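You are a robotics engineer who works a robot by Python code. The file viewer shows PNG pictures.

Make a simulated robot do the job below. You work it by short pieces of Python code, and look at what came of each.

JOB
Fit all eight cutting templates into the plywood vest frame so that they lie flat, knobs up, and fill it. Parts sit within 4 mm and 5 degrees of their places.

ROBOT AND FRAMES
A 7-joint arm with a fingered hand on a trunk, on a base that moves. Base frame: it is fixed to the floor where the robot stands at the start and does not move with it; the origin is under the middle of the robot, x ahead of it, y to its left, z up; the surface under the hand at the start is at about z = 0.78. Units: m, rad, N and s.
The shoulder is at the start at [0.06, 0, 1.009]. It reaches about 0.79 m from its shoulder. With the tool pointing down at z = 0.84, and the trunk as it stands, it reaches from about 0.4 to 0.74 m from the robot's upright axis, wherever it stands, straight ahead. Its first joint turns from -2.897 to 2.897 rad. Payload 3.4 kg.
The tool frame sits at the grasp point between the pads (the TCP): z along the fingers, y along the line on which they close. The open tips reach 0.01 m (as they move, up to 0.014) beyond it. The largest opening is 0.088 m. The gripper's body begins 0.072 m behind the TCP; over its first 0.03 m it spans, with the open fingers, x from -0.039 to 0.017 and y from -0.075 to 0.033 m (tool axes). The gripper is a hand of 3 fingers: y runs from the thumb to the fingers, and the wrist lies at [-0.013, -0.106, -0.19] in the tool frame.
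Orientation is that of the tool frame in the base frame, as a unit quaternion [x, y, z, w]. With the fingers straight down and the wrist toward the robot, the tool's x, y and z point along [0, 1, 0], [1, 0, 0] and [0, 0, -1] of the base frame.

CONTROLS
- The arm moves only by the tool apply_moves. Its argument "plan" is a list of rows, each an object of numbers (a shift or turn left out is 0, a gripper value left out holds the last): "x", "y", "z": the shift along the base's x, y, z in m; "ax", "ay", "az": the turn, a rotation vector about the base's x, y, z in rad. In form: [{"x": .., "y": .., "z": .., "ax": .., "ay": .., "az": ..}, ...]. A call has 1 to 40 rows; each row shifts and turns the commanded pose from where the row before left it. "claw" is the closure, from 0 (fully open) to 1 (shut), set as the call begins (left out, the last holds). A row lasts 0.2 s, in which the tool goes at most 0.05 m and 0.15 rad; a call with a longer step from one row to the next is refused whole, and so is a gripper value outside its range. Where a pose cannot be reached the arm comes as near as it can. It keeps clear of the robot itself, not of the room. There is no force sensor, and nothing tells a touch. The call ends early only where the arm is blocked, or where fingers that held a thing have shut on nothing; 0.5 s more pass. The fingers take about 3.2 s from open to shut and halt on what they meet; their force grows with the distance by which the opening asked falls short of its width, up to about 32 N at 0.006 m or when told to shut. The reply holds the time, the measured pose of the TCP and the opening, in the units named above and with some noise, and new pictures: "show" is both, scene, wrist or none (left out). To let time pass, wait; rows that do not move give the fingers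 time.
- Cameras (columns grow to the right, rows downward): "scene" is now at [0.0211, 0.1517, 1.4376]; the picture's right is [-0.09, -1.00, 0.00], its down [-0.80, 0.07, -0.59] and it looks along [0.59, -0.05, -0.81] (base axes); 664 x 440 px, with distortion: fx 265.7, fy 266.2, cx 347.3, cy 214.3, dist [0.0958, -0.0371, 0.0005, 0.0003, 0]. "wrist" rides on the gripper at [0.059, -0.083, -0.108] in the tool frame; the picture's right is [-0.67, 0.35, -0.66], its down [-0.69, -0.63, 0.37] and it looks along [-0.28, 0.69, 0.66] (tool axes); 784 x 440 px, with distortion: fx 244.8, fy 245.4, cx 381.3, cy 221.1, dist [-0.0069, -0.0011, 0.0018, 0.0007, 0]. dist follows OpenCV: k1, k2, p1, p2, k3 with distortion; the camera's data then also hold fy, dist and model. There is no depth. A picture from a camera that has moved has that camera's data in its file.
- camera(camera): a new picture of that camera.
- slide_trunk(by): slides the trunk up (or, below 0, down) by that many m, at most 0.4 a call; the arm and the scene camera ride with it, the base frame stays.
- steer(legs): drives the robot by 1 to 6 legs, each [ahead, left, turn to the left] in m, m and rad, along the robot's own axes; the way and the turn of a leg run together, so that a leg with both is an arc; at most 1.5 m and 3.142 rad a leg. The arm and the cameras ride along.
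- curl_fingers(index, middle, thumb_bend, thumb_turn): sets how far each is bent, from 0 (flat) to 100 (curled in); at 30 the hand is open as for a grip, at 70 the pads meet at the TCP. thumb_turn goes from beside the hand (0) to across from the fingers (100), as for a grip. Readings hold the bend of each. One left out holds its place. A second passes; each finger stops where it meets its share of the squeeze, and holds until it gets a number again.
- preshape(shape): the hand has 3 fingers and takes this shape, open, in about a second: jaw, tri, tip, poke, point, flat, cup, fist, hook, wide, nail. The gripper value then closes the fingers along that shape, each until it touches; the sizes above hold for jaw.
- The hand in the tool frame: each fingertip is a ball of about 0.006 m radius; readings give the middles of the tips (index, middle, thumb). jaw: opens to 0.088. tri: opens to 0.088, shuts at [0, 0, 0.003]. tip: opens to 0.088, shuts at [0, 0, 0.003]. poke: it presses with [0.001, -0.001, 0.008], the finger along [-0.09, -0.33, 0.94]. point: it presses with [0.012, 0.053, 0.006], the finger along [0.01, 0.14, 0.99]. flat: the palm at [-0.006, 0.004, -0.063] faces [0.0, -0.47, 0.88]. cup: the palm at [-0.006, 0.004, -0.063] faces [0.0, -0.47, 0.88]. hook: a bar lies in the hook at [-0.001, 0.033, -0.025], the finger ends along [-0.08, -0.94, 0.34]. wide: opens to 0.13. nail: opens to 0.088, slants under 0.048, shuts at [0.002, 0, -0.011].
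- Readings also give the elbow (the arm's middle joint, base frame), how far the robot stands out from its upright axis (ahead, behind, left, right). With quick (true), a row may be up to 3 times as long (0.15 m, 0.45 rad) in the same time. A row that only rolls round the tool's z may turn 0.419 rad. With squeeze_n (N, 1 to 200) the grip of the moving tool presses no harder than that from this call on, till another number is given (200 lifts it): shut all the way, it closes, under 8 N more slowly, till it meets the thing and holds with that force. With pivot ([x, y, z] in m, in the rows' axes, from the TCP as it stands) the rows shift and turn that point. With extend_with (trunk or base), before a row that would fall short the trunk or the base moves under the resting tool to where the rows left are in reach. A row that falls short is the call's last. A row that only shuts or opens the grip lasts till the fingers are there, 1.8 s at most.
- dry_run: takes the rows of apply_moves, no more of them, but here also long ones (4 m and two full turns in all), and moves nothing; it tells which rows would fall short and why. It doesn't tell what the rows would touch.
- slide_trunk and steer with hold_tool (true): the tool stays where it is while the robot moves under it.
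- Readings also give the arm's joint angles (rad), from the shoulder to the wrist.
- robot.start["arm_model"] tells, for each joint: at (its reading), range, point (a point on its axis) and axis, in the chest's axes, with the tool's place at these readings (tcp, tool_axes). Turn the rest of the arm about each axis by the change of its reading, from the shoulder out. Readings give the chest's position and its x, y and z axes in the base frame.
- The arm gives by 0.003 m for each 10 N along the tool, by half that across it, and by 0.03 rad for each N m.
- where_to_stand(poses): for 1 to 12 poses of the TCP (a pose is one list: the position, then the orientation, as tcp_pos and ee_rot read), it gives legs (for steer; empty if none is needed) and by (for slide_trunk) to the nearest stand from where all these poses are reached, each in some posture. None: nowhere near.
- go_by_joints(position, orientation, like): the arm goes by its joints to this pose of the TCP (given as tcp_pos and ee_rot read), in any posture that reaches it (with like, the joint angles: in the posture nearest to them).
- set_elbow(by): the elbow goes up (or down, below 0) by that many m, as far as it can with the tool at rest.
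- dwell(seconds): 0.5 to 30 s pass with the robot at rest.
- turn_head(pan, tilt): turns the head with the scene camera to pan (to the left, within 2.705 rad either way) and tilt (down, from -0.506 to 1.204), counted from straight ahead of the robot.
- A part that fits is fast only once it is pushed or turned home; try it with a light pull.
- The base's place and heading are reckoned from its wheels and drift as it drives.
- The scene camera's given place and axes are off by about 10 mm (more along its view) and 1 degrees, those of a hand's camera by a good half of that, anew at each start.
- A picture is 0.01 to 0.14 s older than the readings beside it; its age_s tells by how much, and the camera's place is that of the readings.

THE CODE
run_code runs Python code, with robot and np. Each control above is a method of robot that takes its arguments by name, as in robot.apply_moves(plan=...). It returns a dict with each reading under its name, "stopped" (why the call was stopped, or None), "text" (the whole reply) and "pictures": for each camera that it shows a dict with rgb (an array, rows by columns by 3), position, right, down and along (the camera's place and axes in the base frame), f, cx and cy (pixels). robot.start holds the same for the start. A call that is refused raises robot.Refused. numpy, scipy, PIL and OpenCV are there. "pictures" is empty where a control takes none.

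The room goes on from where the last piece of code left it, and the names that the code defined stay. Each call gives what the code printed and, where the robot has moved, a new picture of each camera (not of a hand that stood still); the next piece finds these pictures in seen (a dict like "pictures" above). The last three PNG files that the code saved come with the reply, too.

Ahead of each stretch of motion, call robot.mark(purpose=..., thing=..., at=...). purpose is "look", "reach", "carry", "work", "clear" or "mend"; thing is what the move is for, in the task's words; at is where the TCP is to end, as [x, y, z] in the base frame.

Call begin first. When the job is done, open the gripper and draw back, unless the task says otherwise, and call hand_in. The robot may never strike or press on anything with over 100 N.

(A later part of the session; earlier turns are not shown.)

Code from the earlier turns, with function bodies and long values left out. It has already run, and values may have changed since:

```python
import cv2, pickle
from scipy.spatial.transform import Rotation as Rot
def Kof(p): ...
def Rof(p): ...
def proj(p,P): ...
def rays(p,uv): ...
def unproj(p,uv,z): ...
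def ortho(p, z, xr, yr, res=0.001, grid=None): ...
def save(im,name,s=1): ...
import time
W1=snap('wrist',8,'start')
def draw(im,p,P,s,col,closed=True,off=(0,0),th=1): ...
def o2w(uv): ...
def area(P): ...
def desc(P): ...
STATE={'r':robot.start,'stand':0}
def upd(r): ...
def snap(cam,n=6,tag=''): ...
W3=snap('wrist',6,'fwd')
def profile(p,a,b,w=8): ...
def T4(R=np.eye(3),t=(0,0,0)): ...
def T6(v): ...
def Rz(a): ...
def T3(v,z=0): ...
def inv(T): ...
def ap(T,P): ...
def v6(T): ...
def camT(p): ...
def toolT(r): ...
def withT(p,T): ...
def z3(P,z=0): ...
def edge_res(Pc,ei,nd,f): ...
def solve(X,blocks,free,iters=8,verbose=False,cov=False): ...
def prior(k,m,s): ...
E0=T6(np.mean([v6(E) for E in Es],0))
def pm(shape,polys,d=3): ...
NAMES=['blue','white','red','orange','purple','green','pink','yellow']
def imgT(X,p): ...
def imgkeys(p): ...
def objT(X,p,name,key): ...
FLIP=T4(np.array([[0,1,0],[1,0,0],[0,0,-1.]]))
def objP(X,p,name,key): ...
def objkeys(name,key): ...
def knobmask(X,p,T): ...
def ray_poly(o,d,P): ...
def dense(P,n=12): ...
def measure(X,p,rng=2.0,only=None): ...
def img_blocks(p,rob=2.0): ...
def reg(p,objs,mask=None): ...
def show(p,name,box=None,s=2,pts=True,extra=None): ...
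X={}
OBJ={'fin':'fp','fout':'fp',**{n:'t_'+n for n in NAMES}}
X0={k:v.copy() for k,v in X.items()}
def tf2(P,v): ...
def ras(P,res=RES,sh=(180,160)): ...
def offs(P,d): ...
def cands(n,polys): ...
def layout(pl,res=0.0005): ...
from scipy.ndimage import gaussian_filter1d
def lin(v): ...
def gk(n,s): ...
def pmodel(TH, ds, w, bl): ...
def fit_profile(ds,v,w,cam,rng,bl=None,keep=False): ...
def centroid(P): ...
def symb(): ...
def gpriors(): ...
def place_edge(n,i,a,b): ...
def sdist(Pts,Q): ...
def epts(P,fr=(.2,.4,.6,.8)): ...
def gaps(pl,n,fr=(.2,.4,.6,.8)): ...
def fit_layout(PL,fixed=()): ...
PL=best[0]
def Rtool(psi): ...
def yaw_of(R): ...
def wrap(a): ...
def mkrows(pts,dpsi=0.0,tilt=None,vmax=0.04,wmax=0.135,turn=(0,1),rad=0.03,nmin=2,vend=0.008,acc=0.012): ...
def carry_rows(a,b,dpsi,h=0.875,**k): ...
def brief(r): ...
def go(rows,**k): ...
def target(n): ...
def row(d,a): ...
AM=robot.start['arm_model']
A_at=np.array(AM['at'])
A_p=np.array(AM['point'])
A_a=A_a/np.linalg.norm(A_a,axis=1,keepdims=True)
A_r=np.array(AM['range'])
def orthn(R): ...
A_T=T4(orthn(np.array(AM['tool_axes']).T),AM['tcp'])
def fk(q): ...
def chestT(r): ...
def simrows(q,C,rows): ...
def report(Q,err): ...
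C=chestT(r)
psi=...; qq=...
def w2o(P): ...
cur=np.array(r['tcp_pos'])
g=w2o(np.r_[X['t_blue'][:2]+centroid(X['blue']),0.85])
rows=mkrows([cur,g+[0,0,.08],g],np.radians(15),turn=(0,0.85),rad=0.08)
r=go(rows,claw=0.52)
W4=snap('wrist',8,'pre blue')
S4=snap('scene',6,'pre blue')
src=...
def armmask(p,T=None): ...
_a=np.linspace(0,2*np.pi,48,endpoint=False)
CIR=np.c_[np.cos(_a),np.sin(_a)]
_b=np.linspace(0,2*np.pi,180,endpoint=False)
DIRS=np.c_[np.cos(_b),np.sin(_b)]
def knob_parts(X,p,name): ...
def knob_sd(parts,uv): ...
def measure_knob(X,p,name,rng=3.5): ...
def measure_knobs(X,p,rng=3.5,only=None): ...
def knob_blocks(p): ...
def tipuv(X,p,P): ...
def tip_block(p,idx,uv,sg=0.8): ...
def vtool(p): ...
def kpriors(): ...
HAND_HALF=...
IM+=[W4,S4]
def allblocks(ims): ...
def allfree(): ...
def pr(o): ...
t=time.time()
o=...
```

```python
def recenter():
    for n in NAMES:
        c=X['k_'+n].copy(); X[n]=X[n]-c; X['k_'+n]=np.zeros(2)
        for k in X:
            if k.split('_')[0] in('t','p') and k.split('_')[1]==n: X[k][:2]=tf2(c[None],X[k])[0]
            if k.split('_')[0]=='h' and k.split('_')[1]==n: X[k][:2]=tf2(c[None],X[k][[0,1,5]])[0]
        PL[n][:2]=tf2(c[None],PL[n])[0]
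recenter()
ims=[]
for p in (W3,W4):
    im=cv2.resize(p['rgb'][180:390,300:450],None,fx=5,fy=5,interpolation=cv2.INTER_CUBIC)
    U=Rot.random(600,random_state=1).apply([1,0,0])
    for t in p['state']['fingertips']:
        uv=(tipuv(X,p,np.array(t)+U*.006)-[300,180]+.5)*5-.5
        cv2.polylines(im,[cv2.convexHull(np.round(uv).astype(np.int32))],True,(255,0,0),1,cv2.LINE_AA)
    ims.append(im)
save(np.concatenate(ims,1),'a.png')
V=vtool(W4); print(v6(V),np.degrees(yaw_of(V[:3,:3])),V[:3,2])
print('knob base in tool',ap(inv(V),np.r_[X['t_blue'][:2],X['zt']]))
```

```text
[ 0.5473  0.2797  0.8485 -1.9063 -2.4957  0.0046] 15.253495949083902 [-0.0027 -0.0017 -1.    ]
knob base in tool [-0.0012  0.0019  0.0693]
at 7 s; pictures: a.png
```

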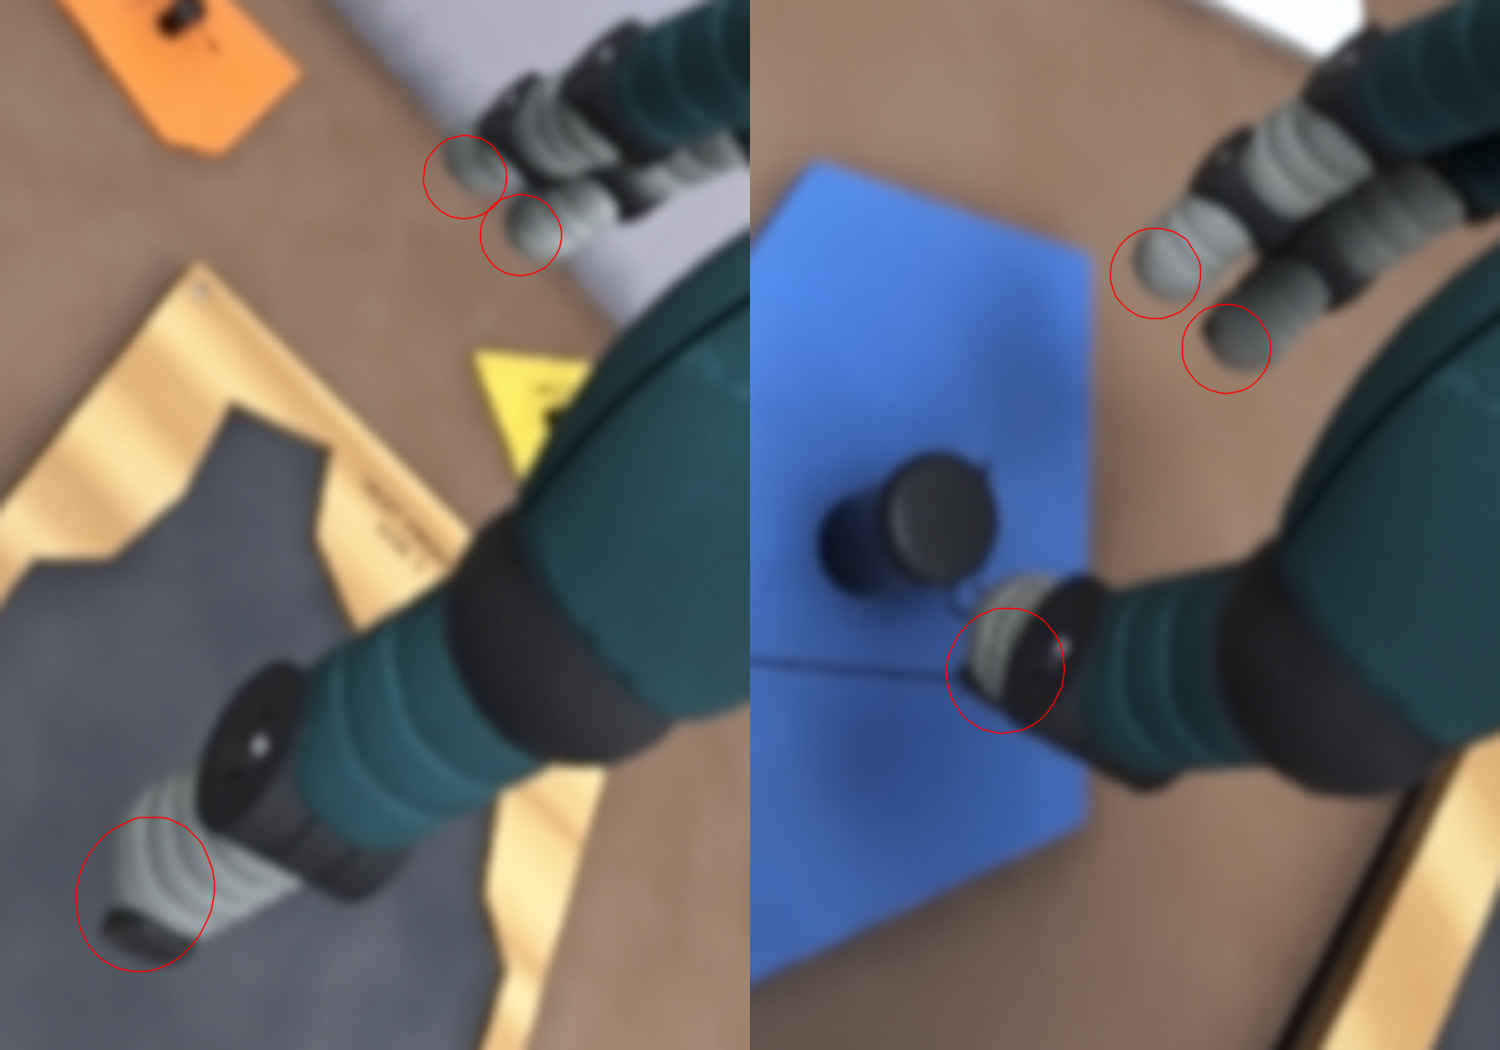

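```python
W3['extra']=[tip_block(W3,[0,1],[(395.0,212.6),(407.2,224.2)],1.0)]
W4['extra']=[tip_block(W4,[0,1],[(383.8,231.6),(397.6,246.2)],1.0)]
o=solve(X,allblocks(IM),allfree(),6,cov=True); recenter()
print(X['ext_wrist'],o[2]['ext_wrist'],X['zt'],o[2]['zt'])
V=vtool(W4); kb=ap(inv(V),np.r_[X['t_blue'][:2],X['zt']]); print(kb)
GRIP=np.array([-0.002,0.0005,0.018])
def dw2o(d): return Rz(-X['st%d'%STATE['stand']][2])@d
d=dw2o(V[:3,:3]@(kb-GRIP)); print(d)
assert np.abs(d[:2]).max()<0.005 and -0.056<d[2]<-0.048
r=go(mkrows([[0,0,0],d]))
W5=snap('wrist',8,'at blue')
reg(W5,OBJ,HAND_HALF); IM.append(W5)
def locate(p,free=(),rngs=(4,2,1.2),pri=()):
    for rng in rngs:
        measure(X,p,rng); c=solve(X,img_blocks(p,max(2,rng*1.5))+list(pri),['n%d'%p['id']]+list(free),10)
    return c
print(locate(W5),X['n%d'%W5['id']])
V=vtool(W5); print(ap(inv(V),np.r_[X['t_blue'][:2],X['zt']]),np.degrees(yaw_of(V[:3,:3])),V[:3,2])
show(W5,'a.png',(230,120,530,400),4)
```

```text
[ 0.0012  0.0004  0.0053 -0.0047 -0.0066 -0.0005] [0.0004 0.0005 0.0018 0.0018 0.0014 0.0018] [0.7763] [0.0018]
[-0.0019  0.0018  0.0726]
[ 0.0011  0.0003 -0.0546]
{'clock': 8.8, 'tcp_pos': [0.5477, 0.2808, 0.796], 'ee_rot': [0.606, 0.795, 0.0, 0.001], 'grip_width': 0.0416, 'bend': [51.0, 51.0, 50.0, 100.0], 'fingertips': [[0.0054, 0.0272, 0.0025], [-0.0093, 0.0268, 0.0027], [-0.0003, -0.0279, 0.002]], 'joint angles': [-0.768, 0.764, 0.045, 2.082, -2.244, 0.438, 2.717], 'elbow': [0.3703, 0.1452, 1.2706], 'robot x, y, heading': [0.1667, -0.0006, 0.004], 'chest position': [0.1645, 0.0026, 1.1088]} yaw 15.37
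(np.float64(51.49979619507705), 123) [-0.0022 -0.0002  0.0031 -0.0002  0.0001  0.    ]
[-0.0005 -0.0004  0.0168] 15.243469896822758 [-0.0025 -0.0021 -1.    ]
at 9 s; pictures: scene, wrist, a.png
```

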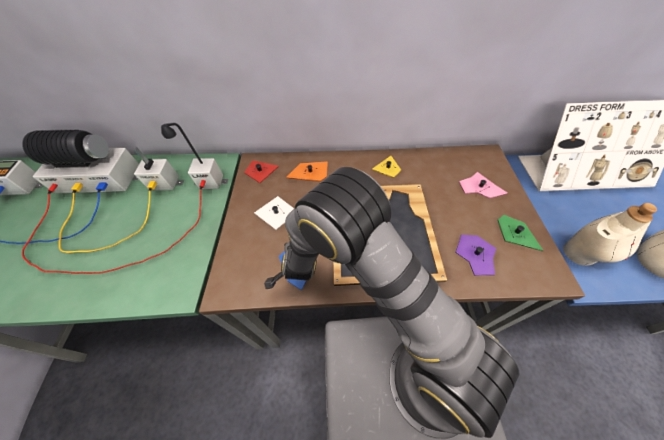

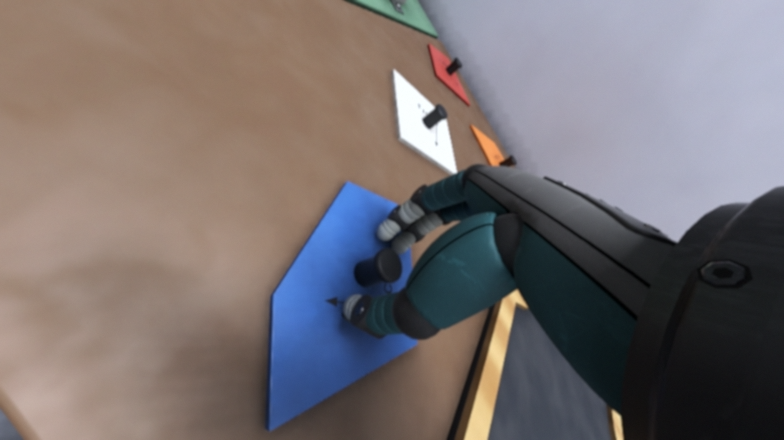

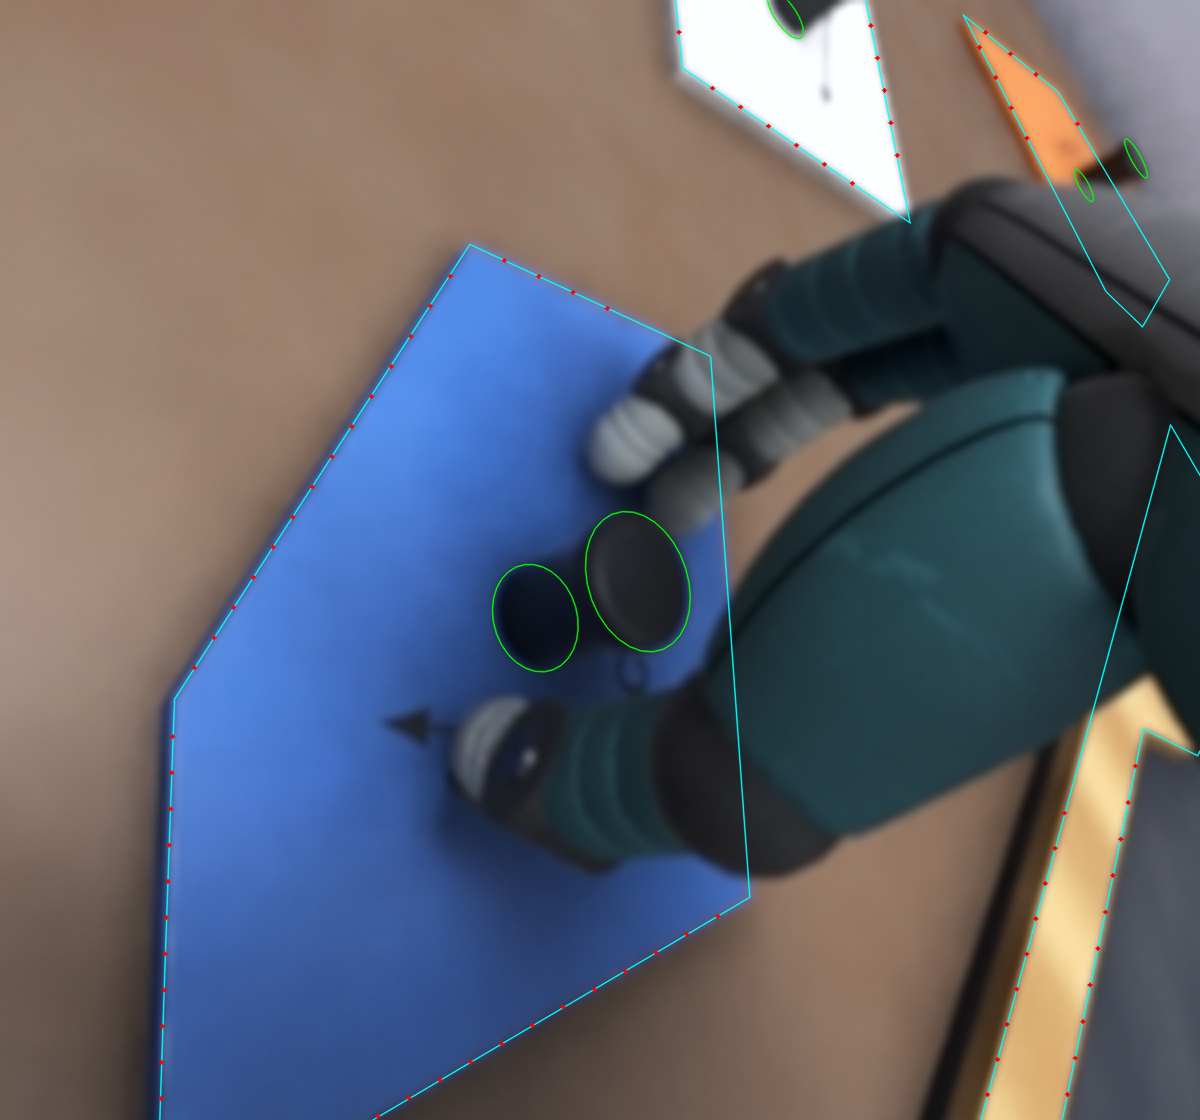

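```python
S5=snap('scene',6,'at blue'); reg(S5,OBJ,armmask(S5)); IM.append(S5)
r=go([{}],claw=1.0,squeeze_n=15)
W6=snap('wrist',8,'grip blue')
save(W6['rgb'][150:440,240:540],'a.png',4)
print(r['text'])
```

```text
{'clock': 11.2, 'tcp_pos': [0.5477, 0.2807, 0.7959], 'ee_rot': [0.606, 0.795, 0.0, 0.002], 'grip_width': 0.0071, 'bend': [67.0, 70.0, 63.0, 100.0], 'fingertips': [[0.0035, 0.0083, 0.0039], [-0.0093, 0.0048, 0.0035], [-0.0009, -0.0142, 0.0018]], 'joint angles': [-0.766, 0.764, 0.045, 2.082, -2.246, 0.438, 2.719], 'elbow': [0.3716, 0.1454, 1.2777], 'robot x, y, heading': [0.1667, -0.0006, 0.004], 'chest position': [0.1645, 0.0025, 1.1088]} yaw 15.37
clock: 11.2
tcp_pos: [0.5477, 0.2807, 0.7959]
ee_rot: [0.606, 0.795, 0.0, 0.002]
grip_width: 0.0071
shape: jaw
bend: [67.0, 70.0, 63.0, 100.0]
fingertips: [[0.0035, 0.0083, 0.0039], [-0.0093, 0.0048, 0.0035], [-0.0009, -0.0142, 0.0018]]
joint angles: [-0.766, 0.764, 0.045, 2.082, -2.246, 0.438, 2.719]
elbow: [0.3716, 0.1454, 1.2777]
joints allow a turn about the tool's z of: [2.793, -6.283]
trunk travel left (down, up): [-0.582, 0.008]
robot x, y, heading: [0.1667, -0.0006, 0.004]
stands out: [0.427, 0.257, 0.327, 0.239]
chest position: [0.1645, 0.0025, 1.1088]
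chest axes: [[1.0, 0.0033, 0.0003], [-0.0033, 1.0, -0.0011], [-0.0003, 0.0011, 1.0]]
head pan, tilt: [-0.091, 0.939]
at 11 s; pictures: scene, wrist, a.png
```

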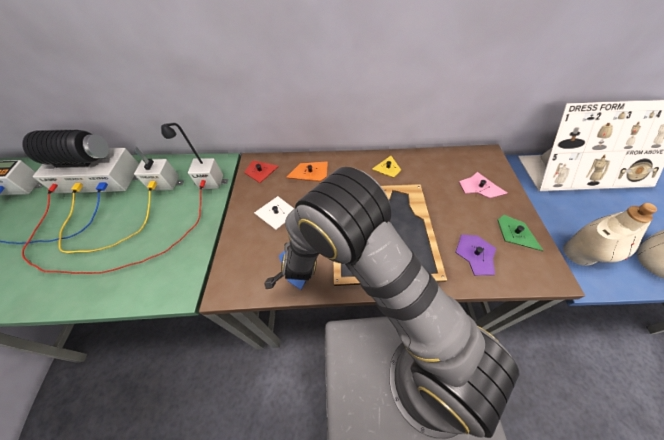

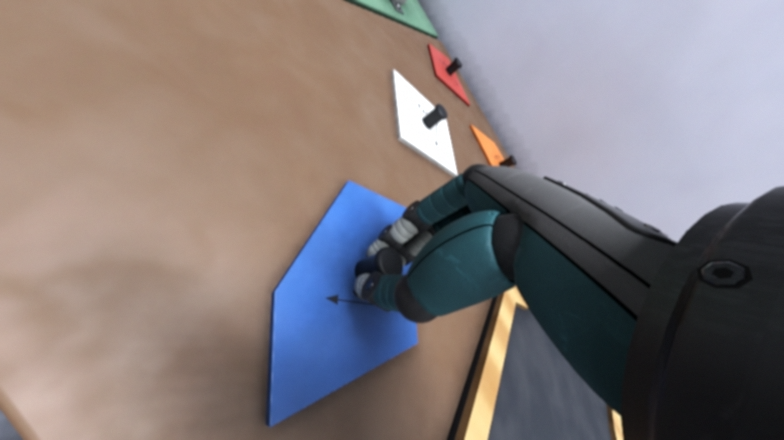

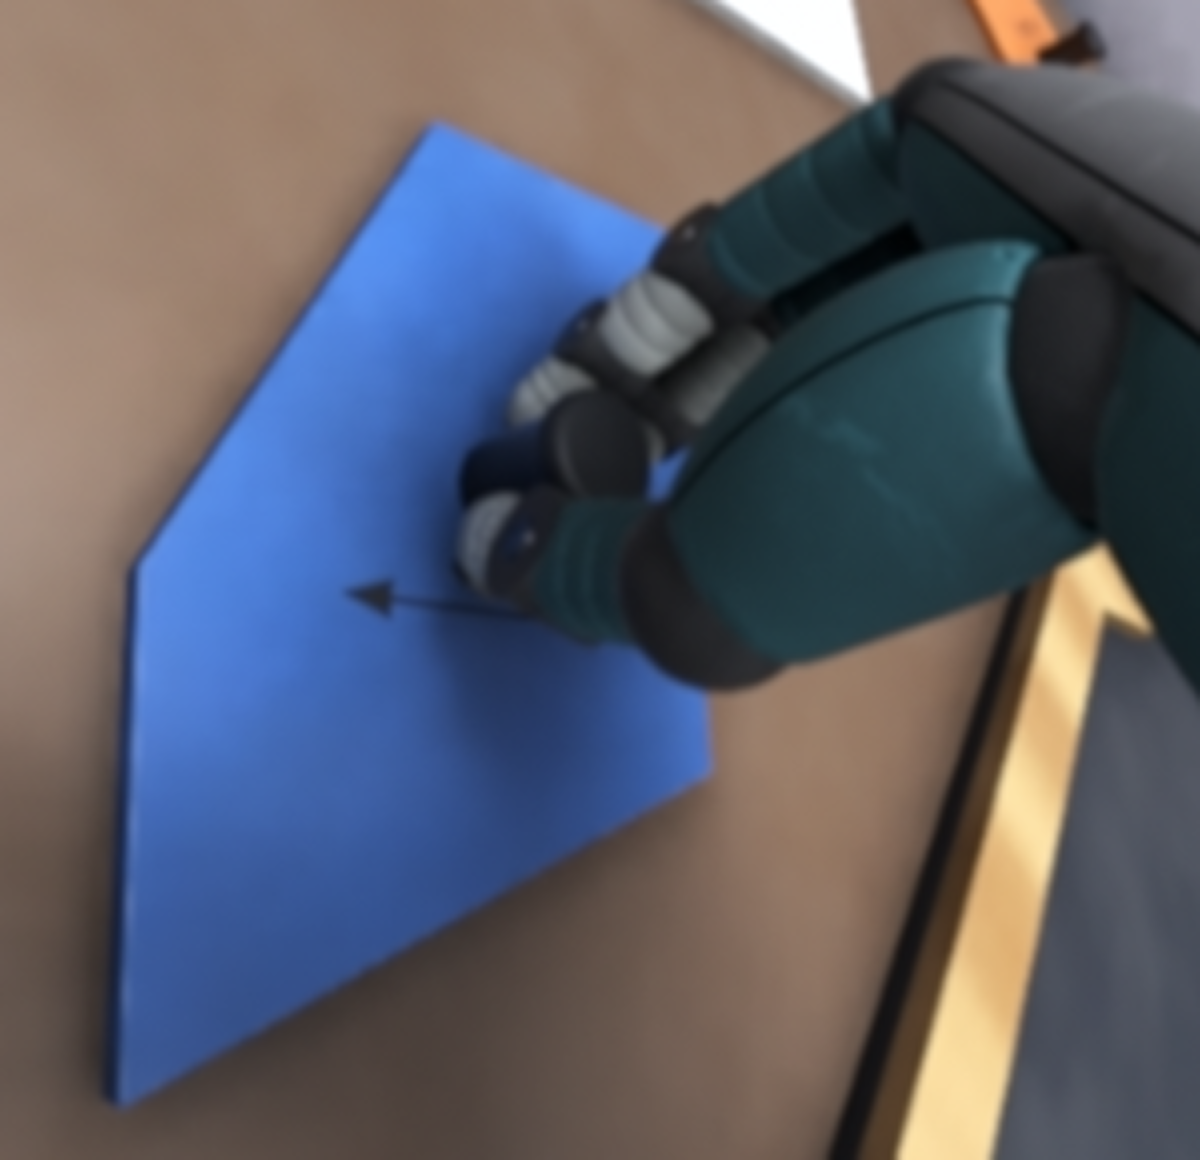

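```python
HAND_SHUT=pm(W1['rgb'].shape,[[(354,268),(366,256),(368,245),(384,228),(402,216),(410,202),(420,199),(452,178),(470,165),(500,165),(570,188),(680,238),(720,208),(784,185),(784,440),(622,440),(620,415),(585,380),(550,338),(516,286),(470,305),(438,317),(422,323),(404,318),(396,311),(384,311),(356,298),(353,286)]],2)
def hand_init(n,p):
    To=inv(FLIP)@inv(vtool(p))@objT(X,p,n,'t_'+n); a=np.arctan2(To[1,0],To[0,0])
    return np.r_[To[:3,3],0,0,a]
def reg_held(p,n,h0):
    k='h_%s_%d'%(n,p['id']); X[k]=h0.copy(); reg(p,{**OBJ,n:k},HAND_SHUT)
    p['extra']=[prior(k,h0,[.005,.005,.005,.05,.05,.1])]; return k
def hstr(h): return 'xyz %s tilt %s yaw %.2f'%((h[:3]*1000).round(2),np.degrees(h[3:5]).round(2),np.degrees(h[5]))
h0=hand_init('blue',W5); k=reg_held(W6,'blue',h0); IM.append(W6)
print(locate(W6,[k])); print(hstr(h0)); print(hstr(X[k]))
print(v6(vtool(W5)),v6(vtool(W6)),W5['position'],W6['position'])
locate(S5,rngs=(2,1.2))
W3['extra']=[tip_block(W3,[0,1],[(393.5,213.9),(405.7,225.5)],2.5)]
W4['extra']=[tip_block(W4,[0,1],[(382.3,232.9),(396.1,247.5)],2.5)]
for p in IM: measure(X,p,1.2); measure_knobs(X,p)
o=solve(X,allblocks(IM),allfree(),6,cov=True); recenter(); pr(o)
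print(hstr(X[k]),hstr(o[2][k]))
for n in NAMES+['fin']: print(n,round(area(X[n])*1e6),desc(X[n]),o[2][n].max()*1000)
for p in IM: print(X['n%d'%p['id']])
show(W6,'a.png',(230,30,630,440),3); show(S5,'b.png',(230,140,560,300),4)
```

```text
(np.float64(38.56144758067699), 133)
xyz [ -0.42  -0.51 -16.81] tilt [0. 0.] yaw -15.24
xyz [  0.67  -0.49 -16.72] tilt [-0.01 -0.24] yaw -15.73
[ 0.5495  0.2788  0.7931 -1.9067 -2.4958  0.005 ] [ 0.5491  0.2787  0.7931 -1.9066 -2.4951  0.0031] [0.4513 0.3158 0.9047] [0.4513 0.3156 0.9046]
(np.float64(335.8353113360491), 1937)
ext_wrist [ 0.0024 -0.0004  0.0069 -0.0049 -0.0065 -0.0006] [0.0008 0.0009 0.0018 0.0018 0.0012 0.0017]
ext_scene [-0.0032  0.0008  0.0173 -0.0154 -0.0025 -0.0018] [0.0016 0.0013 0.0023 0.0014 0.0018 0.002 ]
zt [0.7785] [0.0019]
hf [0.0122] [0.0014]
h0 [0.005] [0.003]
th [0.0048] [0.0014]
kh [0.0281] [0.0014]
hh [0.0038] [0.0003]
kr [0.008  0.0094] [0.0001 0.0001]
fp [ 0.4902  0.0071 -0.0402] [0.0009 0.0008 0.002 ]
st1 [ 0.0006 -0.0019 -0.0019] [0.0008 0.0009 0.0012]
b_wrist_white [0.0716] [0.0809]
b_wrist_all [-0.0167] [0.0257]
b_scene_white [-0.0916] [0.0521]
b_scene_all [-0.0613] [0.0188]
bk_wrist_white [-0.2163] [0.0543]
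bk_wrist_all [0.0337] [0.0505]
bk_scene_white [-0.0659] [0.0861]
bk_scene_all [0.0736] [0.038]
xyz [  2.37  -0.98 -16.38] tilt [ 0.02 -0.19] yaw -15.75 xyz [0.73 0.68 1.84] tilt [0.12 0.14] yaw 0.09
blue 9273 <0:113.6> 87.2 <1:147.7> 49.8 <2:79.7> 91.5 <3:109.0> 99.4 <4:90.0> 59.1 1.0834339895152865
white 10278 <0:85.2> 107.7 <1:91.4> 96.4 <2:90.6> 101.7 <3:92.9> 100.2 1.2010880766926921
red 8184 <0:110.7> 85.6 <1:85.5> 104.4 <2:72.9> 109.2 <3:90.9> 68.3 1.7107342821889289
orange 11551 <0:65.4> 130.1 <1:130.8> 31.8 <2:132.1> 81.4 <3:84.2> 106.4 <4:127.4> 89.3 4.4008687463418
purple 10760 <0:106.6> 44.8 <1:222.4> 41.3 <2:91.4> 57.7 <3:103.3> 53.8 <4:203.8> 37.4 <5:101.2> 63.3 <6:138.8> 47.8 <7:112.4> 71.1 5.327348410077278
green 8652 <0:131.4> 79.4 <1:106.1> 106.2 <2:59.4> 104.8 <3:131.7> 59.8 <4:111.3> 30.3 4.642620495099407
pink 10199 <0:208.6> 56.3 <1:105.1> 55.1 <2:96.5> 43.2 <3:214.2> 42.5 <4:129.3> 69.4 <5:69.9> 130.7 <6:76.3> 32.9 5.192769874770603
yellow 6764 <0:63.2> 112.7 <1:77.1> 91.1 <2:88.0> 56.8 <3:131.7> 83.1 5.83718101518783
fin 77330 <0:90.0> 190.4 <1:129.5> 32.6 <2:217.1> 41.4 <3:198.8> 49.2 <4:106.6> 59.0 <5:89.2> 43.7 <6:222.2> 44.7 <7:233.0> 44.7 <8:222.3> 43.7 <9:89.2> 59.0 <10:106.6> 49.2 <11:198.8> 41.4 <12:217.1> 32.6 <13:129.4> 190.3 <14:90.1> 281.0 2.00479077378471
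[ 0.0006 -0.0003  0.0006 -0.0004 -0.0001  0.0007]
[ 0.0008 -0.0003 -0.      0.0006  0.0008  0.0003]
[-0.0001 -0.      0.0004  0.0002  0.0007 -0.0003]
[ 0.     -0.0004 -0.0017 -0.0004  0.0005 -0.0001]
[ 0.0002 -0.0001  0.0001 -0.0002 -0.0006 -0.0003]
[ 0.0015 -0.0003  0.     -0.0003 -0.0013 -0.0002]
[-0.0003  0.0007 -0.001  -0.0001  0.0001 -0.0005]
[-0.0004  0.0001 -0.0004 -0.     -0.0001 -0.0001]
[-0.0008  0.0001  0.0016  0.0001  0.     -0.0001]
[-0.0003  0.0003 -0.0005  0.0001 -0.     -0.0001]
[-0.0009  0.0001  0.0014 -0.0001 -0.0003  0.0006]
at 11 s; pictures: a.png, b.png
```

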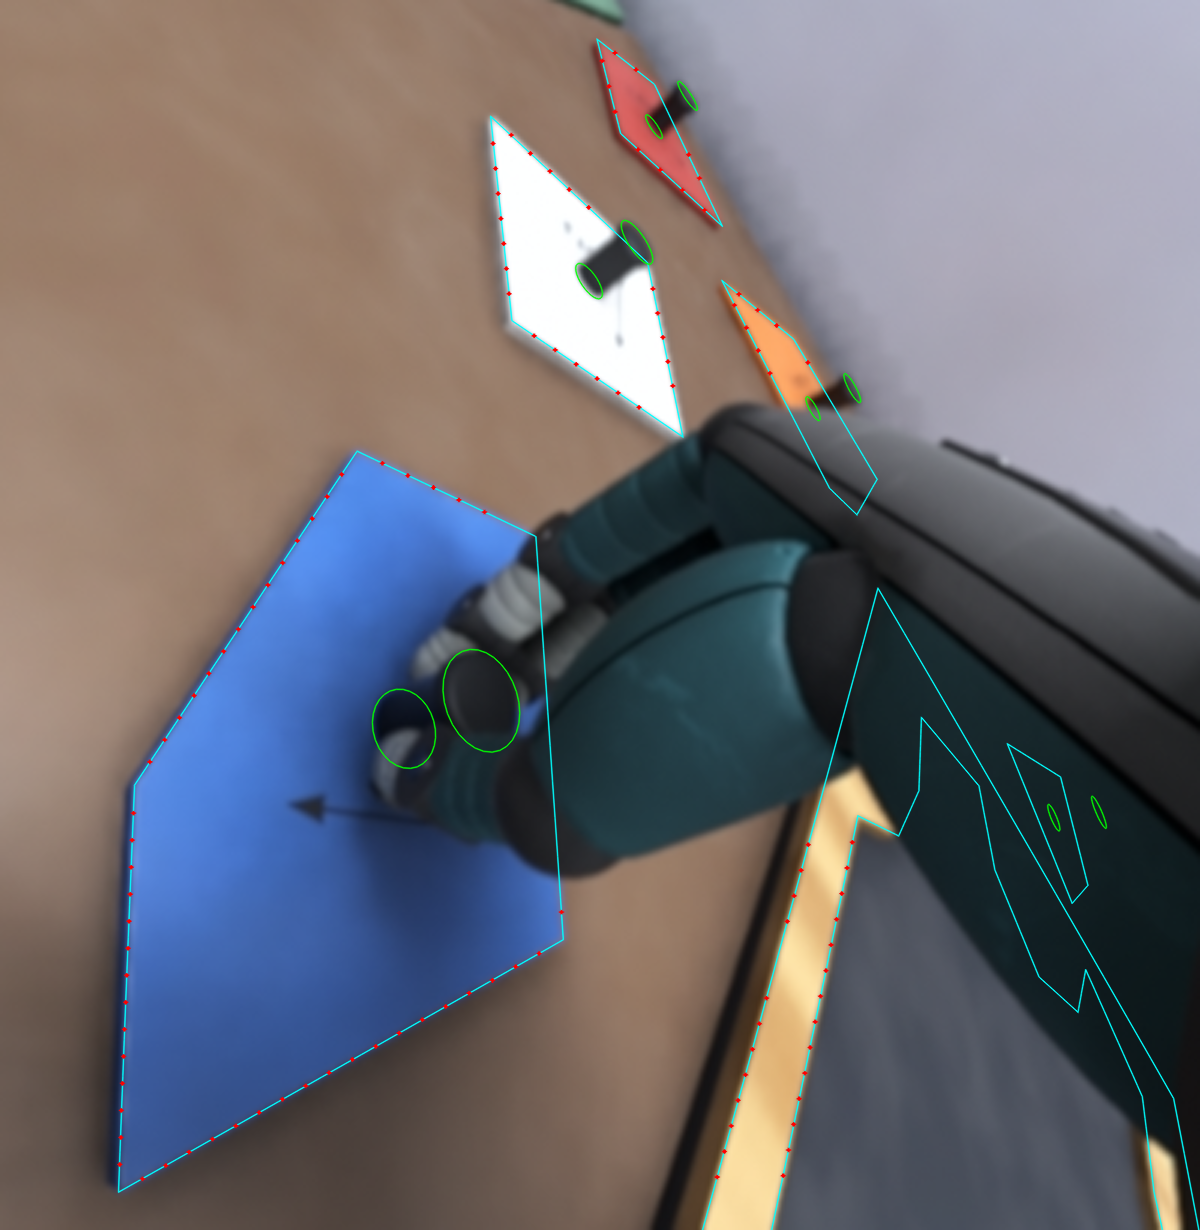

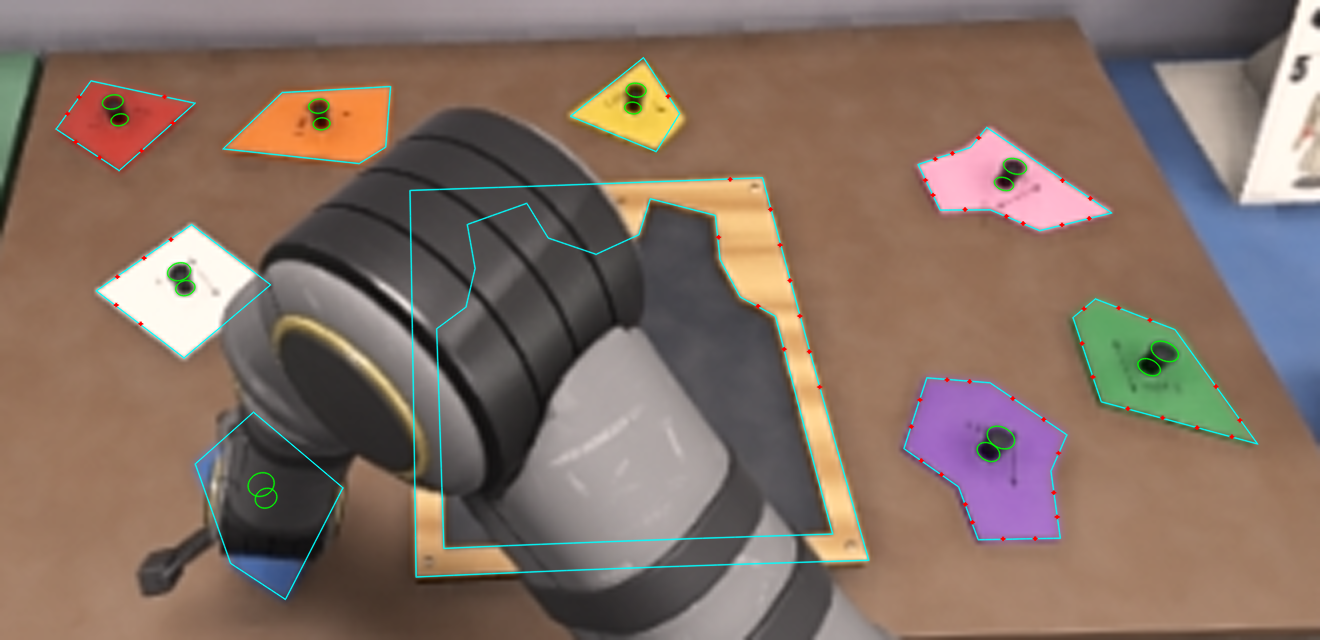

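```python
def sideprof(p,name,i,s0=0.2,s1=0.8,zs=np.arange(3,-17,-1.)):
    P=objP(X,p,name,p['objs'][name]); A,B=P[i],P[(i+1)%len(P)]; q=withT(p,imgT(X,p))
    G=A+np.linspace(s0,s1,40)[:,None,None]*(B-A)+zs[None,:,None]*[0,0,.001]
    uv=proj(q,G.reshape(-1,3)).reshape(40,-1,2).astype(np.float32)
    v=cv2.remap(p['rgbf'],uv[...,0].copy(),uv[...,1].copy(),cv2.INTER_CUBIC).mean(0)
    print(p['id'],name,i); print(np.c_[zs,v].T.round().astype(int))
sideprof(W5,'blue',1); sideprof(W5,'white',0); sideprof(W4,'white',0)
sideprof(W5,'fout',2,.6,.8); sideprof(W4,'fout',2,.65,.8); sideprof(W4,'fin',7); sideprof(W4,'fin',8); sideprof(W4,'fin',2); sideprof(W4,'fin',3)
```

```text
8 blue 1
[[  3   2   1   0  -1  -2  -3  -4  -5  -6  -7  -8  -9 -10 -11 -12 -13 -14 -15 -16]
 [ 71  76  73  60  41  31  34  45  57  65  71  74  77  79  82  85  88  90  92  93]
 [106 109 103  84  61  44  41  46  53  59  62  64  66  68  70  73  75  76  78  79]
 [177 176 165 138 104  78  65  61  61  61  60  60  61  62  64  66  68  69  71  72]]
8 white 0
[[  3   2   1   0  -1  -2  -3  -4  -5  -6  -7  -8  -9 -10 -11 -12 -13 -14 -15 -16]
 [252 250 236 207 170 140 124 120 121 123 126 129 132 135 138 141 143 145 147 148]
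 [255 253 239 209 170 137 117 109 105 104 105 106 108 110 113 116 118 120 121 122]
 [256 254 242 213 172 138 116 105  98  94  93  92  93  95  97 100 101 103 104 105]]
6 white 0
[[  3   2   1   0  -1  -2  -3  -4  -5  -6  -7  -8  -9 -10 -11 -12 -13 -14 -15 -16]
 [249 243 228 207 182 161 143 133 126 125 126 128 130 132 135 137 139 141 143 145]
 [251 245 230 209 181 158 136 123 113 109 107 106 108 109 111 112 114 116 117 119]
 [253 248 234 212 184 159 135 119 107 100  96  94  94  95  96  97  98 100 101 102]]
8 fout 2
[[  3   2   1   0  -1  -2  -3  -4  -5  -6  -7  -8  -9 -10 -11 -12 -13 -14 -15 -16]
 [234 234 221 171 105  78  76  75  70  55  34  22  19  25  48  79  98 105 111 116]
 [198 199 189 142  80  56  55  55  53  43  28  19  18  21  40  66  80  85  89  93]
 [139 142 136 100  51  34  36  38  38  34  25  20  19  20  35  57  69  73  76  79]]
6 fout 2
[[  3   2   1   0  -1  -2  -3  -4  -5  -6  -7  -8  -9 -10 -11 -12 -13 -14 -15 -16]
 [235 230 210 172 124  89  74  69  62  51  38  27  27  39  60  81  96 104 108 111]
 [200 195 177 142  98  66  53  51  47  39  29  21  21  32  50  67  79  85  88  90]
 [141 140 128 100  65  40  33  34  34  31  24  19  19  29  44  59  69  74  76  77]]
6 fin 7
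[[  3   2   1   0  -1  -2  -3  -4  -5  -6  -7  -8  -9 -10 -11 -12 -13 -14 -15 -16]
 [230 222 207 180 147 115  94  84  80  78  74  72  70  70  71  72  73  74  75  75]
 [192 185 171 147 116  88  70  65  65  67  69  70  72  74  75  77  78  79  79  80]
 [135 131 120 102  78  56  45  46  53  61  69  75  79  83  86  88  89  90  91  91]]
6 fin 8
[[  3   2   1   0  -1  -2  -3  -4  -5  -6  -7  -8  -9 -10 -11 -12 -13 -14 -15 -16]
 [237 233 217 186 145 105  79  69  67  68  69  69  69  70  71  72  74  75  75  76]
 [206 203 189 161 123  86  63  56  57  62  66  69  71  73  74  76  78  79  80  80]
 [150 150 141 119  88  58  42  42  49  59  67  74  78  81  84  86  88  89  90  91]]
6 fin 2
[[  3   2   1   0  -1  -2  -3  -4  -5  -6  -7  -8  -9 -10 -11 -12 -13 -14 -15 -16]
 [164 164 154 130  99  72  58  56  56  55  55  56  57  58  60  61  62  62  62  63]
 [147 147 138 115  85  59  47  45  47  50  53  56  59  61  63  65  66  66  66  67]
 [109 110 103  85  60  40  31  34  40  47  55  61  66  69  71  73  74  75  76  76]]
6 fin 3
[[  3   2   1   0  -1  -2  -3  -4  -5  -6  -7  -8  -9 -10 -11 -12 -13 -14 -15 -16]
 [244 239 223 188 137  92  67  59  59  61  63  64  65  67  69  71  73  74  74  74]
 [217 212 198 165 117  75  53  47  51  56  62  65  68  71  73  76  77  78  79  79]
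 [160 157 147 121  82  49  34  35  45  55  65  72  77  80  84  86  88  90  90  91]]
at 11 s; pictures: none, as the robot has not moved
```

```python
def sidefit(p,name,i,s0,s1,hs):
    P=objP(X,p,name,p['objs'][name]); A,B=P[i],P[(i+1)%len(P)]; q=withT(p,imgT(X,p)); out=[]
    for sc in np.linspace(s0,s1,5):
        Xs=A+np.linspace(sc-.04,sc+.04,11)[:,None]*(B-A); u=proj(q,Xs); t=u[-1]-u[0]; t/=np.linalg.norm(t); n=np.array([t[1],-t[0]])
        e=(proj(q,Xs[5]-[0,0,.004])[0]-u[5])/.004
        if e@n<0: n=-n
        ds=np.arange(-4,e@n*hs[-1]+5,.5); G=(u[:,None]+ds[None,:,None]*n).astype(np.float32)
        v=cv2.remap(p['rgbf'],G[...,0].copy(),G[...,1].copy(),cv2.INTER_CUBIC).mean(0)
        fs=[fit_profile(ds,v,e@n*h,'wrist',2) for h in hs]; out.append(hs[np.argmin([f[1] if f else 9 for f in fs])]*1000)
    print(name,i,np.round(out,1))
hs=np.arange(.003,.0072,.0002)
sidefit(W5,'blue',1,.2,.8,hs);sidefit(W6,'blue',1,.2,.8,hs);sidefit(W5,'white',0,.2,.7,hs);sidefit(W4,'fin',7,.3,.7,hs);sidefit(W4,'fin',8,.3,.7,hs);sidefit(W4,'fin',3,.3,.7,hs);sidefit(W4,'fin',2,.3,.7,hs)
def gpriors():
    b=[prior('ext_wrist',np.zeros(6),[.005,.005,.008]+[.009]*3),prior('ext_scene',np.zeros(6),[.01,.01,.015]+[.017]*3),
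       prior('zt',[.78],.005),prior('hf',[.0114],.001),prior('th',[.004],.0001),(['hf','h0'],lambda X:(X['hf']-X['h0']-DEPTH)/.0001,0),prior('fp',X0['fp'],[.01,.01,.05])]
    for n in NAMES+['fin','fout']: b.append(prior(n,X[n],.006))
    for k in X:
        if k.startswith('b_'): b.append(prior(k,[0],.15))
        if k.startswith('st') and k!='st0':
            k0='st%d'%(int(k[2:])-1); b.append(([k,k0],lambda X,k=k,k0=k0:(X[k]-X[k0])/[.006,.006,.01],0))
    return b+symb()
DEPTH=0.005
o=solve(X,allblocks(IM),allfree(),4)
for p in IM: measure(X,p,1.2); measure_knobs(X,p)
o=solve(X,allblocks(IM),allfree(),4); recenter()
PL,g,e=fit_layout(PL); print(g,e,(gaps(PL,'blue')*1000).round(1),X['zt'],X['hf'],X['h0'])
def move_for(p,n,goal,z,dpsi_hint=0.0):
    """tool shift and yaw that take the held piece to goal (x,y,theta in the frame) with its underside at z"""
    To=objT(X,p,n,p['objs'][n]); V=vtool(p); G=T3(X['fp'])@T3(goal)
    da=wrap(np.arctan2(G[1,0],G[0,0])-np.arctan2(To[1,0],To[0,0])-dpsi_hint)+dpsi_hint
    end=np.r_[G[:2,3],z]+Rz(da)@(V[:3,3]-To[:3,3])
    return dw2o(end-V[:3,3]),da
d,da=move_for(W6,'blue',PL['blue']+[.002,.002,0],X['zt'][0]+X['hf'][0]+0.008,np.radians(-137))
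cur=np.array(STATE['r']['tcp_pos']); print(cur+d,np.degrees(da))
rows=carry_rows(cur,cur+d,da,h=0.86)
report(*simrows(STATE['r']['joint angles'],chestT(STATE['r']),rows)[:2])
dr=robot.dry_run(plan=rows)['text']; print(dr)
if dr.startswith('every row'):
    robot.mark(purpose='carry',thing='blue cutting template',at=[float(x) for x in cur+d-[0,0,.013]])
    r=go(rows)
    W7=snap('wrist',8,'hover blue'); S7=snap('scene',6,'hover blue')
```

```text
blue 1 [4.6 4.6 4.4 4.2 4.8]
blue 1 [4.4 4.6 4.4 4.2 4.4]
white 0 [4.4 4.4 5.  5.6 5. ]
fin 7 [5.8 5.8 5.8 5.6 5.6]
fin 8 [6.  6.  6.4 6.6 6.4]
fin 3 [5.6 5.6 5.4 5.6 6. ]
fin 2 [3.  6.4 6.4 6.2 6.2]
0.0007484539389751389 0.7376184801871208 [ 1.3  1.   0.7  0.4  1.3  0.9  0.6  0.3 -0.1  0.3  0.7  1.1  1.7  1.2  0.8  0.4  0.5  0.3  0.  -0.2] [0.7791] [0.0114] [0.0064]
[ 0.5375 -0.0657  0.8152] -137.22549333339902
 end [-0.25  0.76 -0.19  1.97 -0.49  0.89  2.62] margin [1.96 1.3  2.37 0.3  0.62 1.06 0.28] min|q6| 0.36 maxstep 0.20 err 0.0000 n 25
every row is in reach
fingertips at the last pose, as now bent (base frame): [[0.537, -0.075, 0.811], [0.527, -0.065, 0.812], [0.545, -0.054, 0.813]]
{'clock': 17.6, 'tcp_pos': [0.5361, -0.0653, 0.8138], 'ee_rot': [0.962, -0.274, 0.0, 0.0], 'grip_width': 0.0037, 'bend': [66.0, 71.0, 65.0, 100.0], 'fingertips': [[0.0108, 0.0096, 0.004], [-0.0096, 0.0035, 0.0028], [0.0013, -0.0106, 0.0013]], 'joint angles': [-0.307, 0.77, -0.243, 1.981, -0.438, 0.871, 2.588], 'elbow': [0.4196, 0.0567, 1.2731], 'robot x, y, heading': [0.1667, -0.0006, 0.004], 'chest position': [0.1648, 0.0022, 1.1088]} yaw -121.8
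at 18 s; pictures: scene, wrist
```

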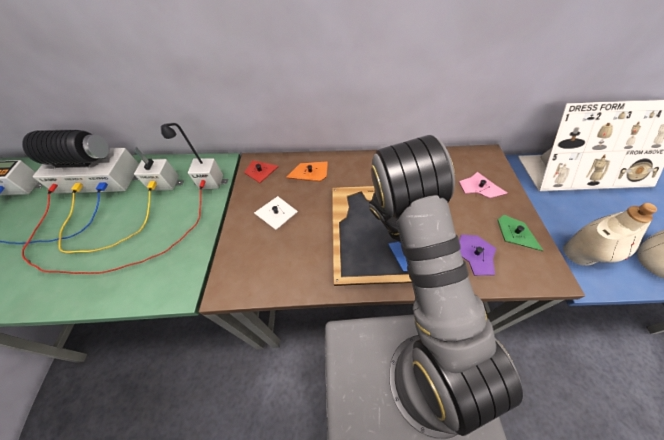

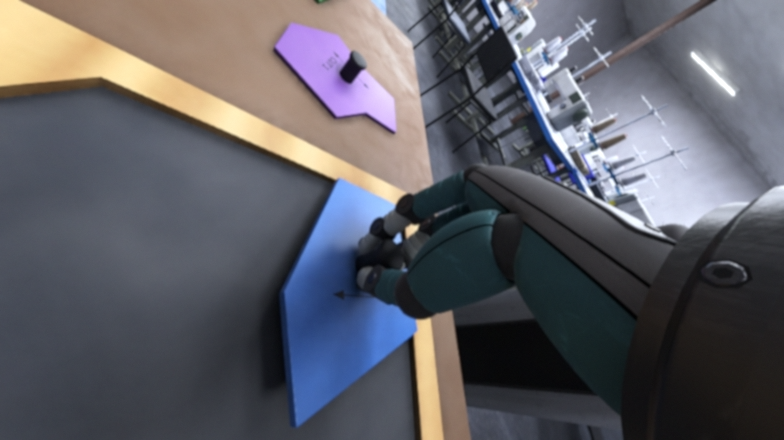

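```python
def gpriors():
    b=[prior('ext_wrist',np.zeros(6),[.005,.005,.008]+[.009]*3),prior('ext_scene',np.zeros(6),[.01,.01,.015]+[.017]*3),
       prior('zt',[.78],.005),prior('hf',[.0118],.001),prior('th',[.0045],.0001),(['hf','h0'],lambda X:(X['hf']-X['h0']-DEPTH)/.0001,0),prior('fp',X0['fp'],[.01,.01,.05])]
    for n in NAMES+['fin','fout']: b.append(prior(n,X[n],.006))
    for k in X:
        if k.startswith('b_'): b.append(prior(k,[0],.15))
        if k.startswith('st') and k!='st0':
            k0='st%d'%(int(k[2:])-1); b.append(([k,k0],lambda X,k=k,k0=k0:(X[k]-X[k0])/[.006,.006,.01],0))
    return b+symb()
DEPTH=0.0058
solve(X,allblocks(IM),allfree(),4)
HAND_SHUT|=pm(W1['rgb'].shape,[[(356,262),(358,243),(372,222),(395,210),(404,195),(460,172),(460,220)]],2)
k7=reg_held(W7,'blue',X[k])
def corners(p,n,idx,uv,free,pri=()):
    uv=np.array(uv,float)
    return solve(X,[(free,lambda X:(proj(withT(p,imgT(X,p)),objP(X,p,n,p['objs'][n])[idx])-uv).ravel(),0)]+list(pri),free,10)
print(corners(W7,'blue',[0,1,2,3],[(338,179),(283,291),(297,425),(416,327)],[k7],W7['extra']),hstr(X[k7]))
W7['extra']=[prior(k7,X[k7],[.005]*3+[.1]*3)]
print(locate(W7,[k7],(5,3,2,1.2)),hstr(X[k7]),X['n%d'%W7['id']]); print(hstr(X[k]))
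show(W7,'a.png',None,2); save(W7['rgb'][170:340,310:480],'b.png',6)
```

```text
(np.float64(12.621038580212371), 14) xyz [  6.95   0.34 -19.12] tilt [1.8  6.31] yaw -9.96
(np.float64(230.4797067712671), 183) xyz [  5.96   0.39 -17.37] tilt [2.58 6.6 ] yaw -10.62 [-0.0016  0.0024  0.001   0.0113 -0.0068  0.0032]
xyz [  3.36  -1.33 -16.71] tilt [ 0.02 -0.17] yaw -15.76
at 18 s; pictures: a.png, b.png
```

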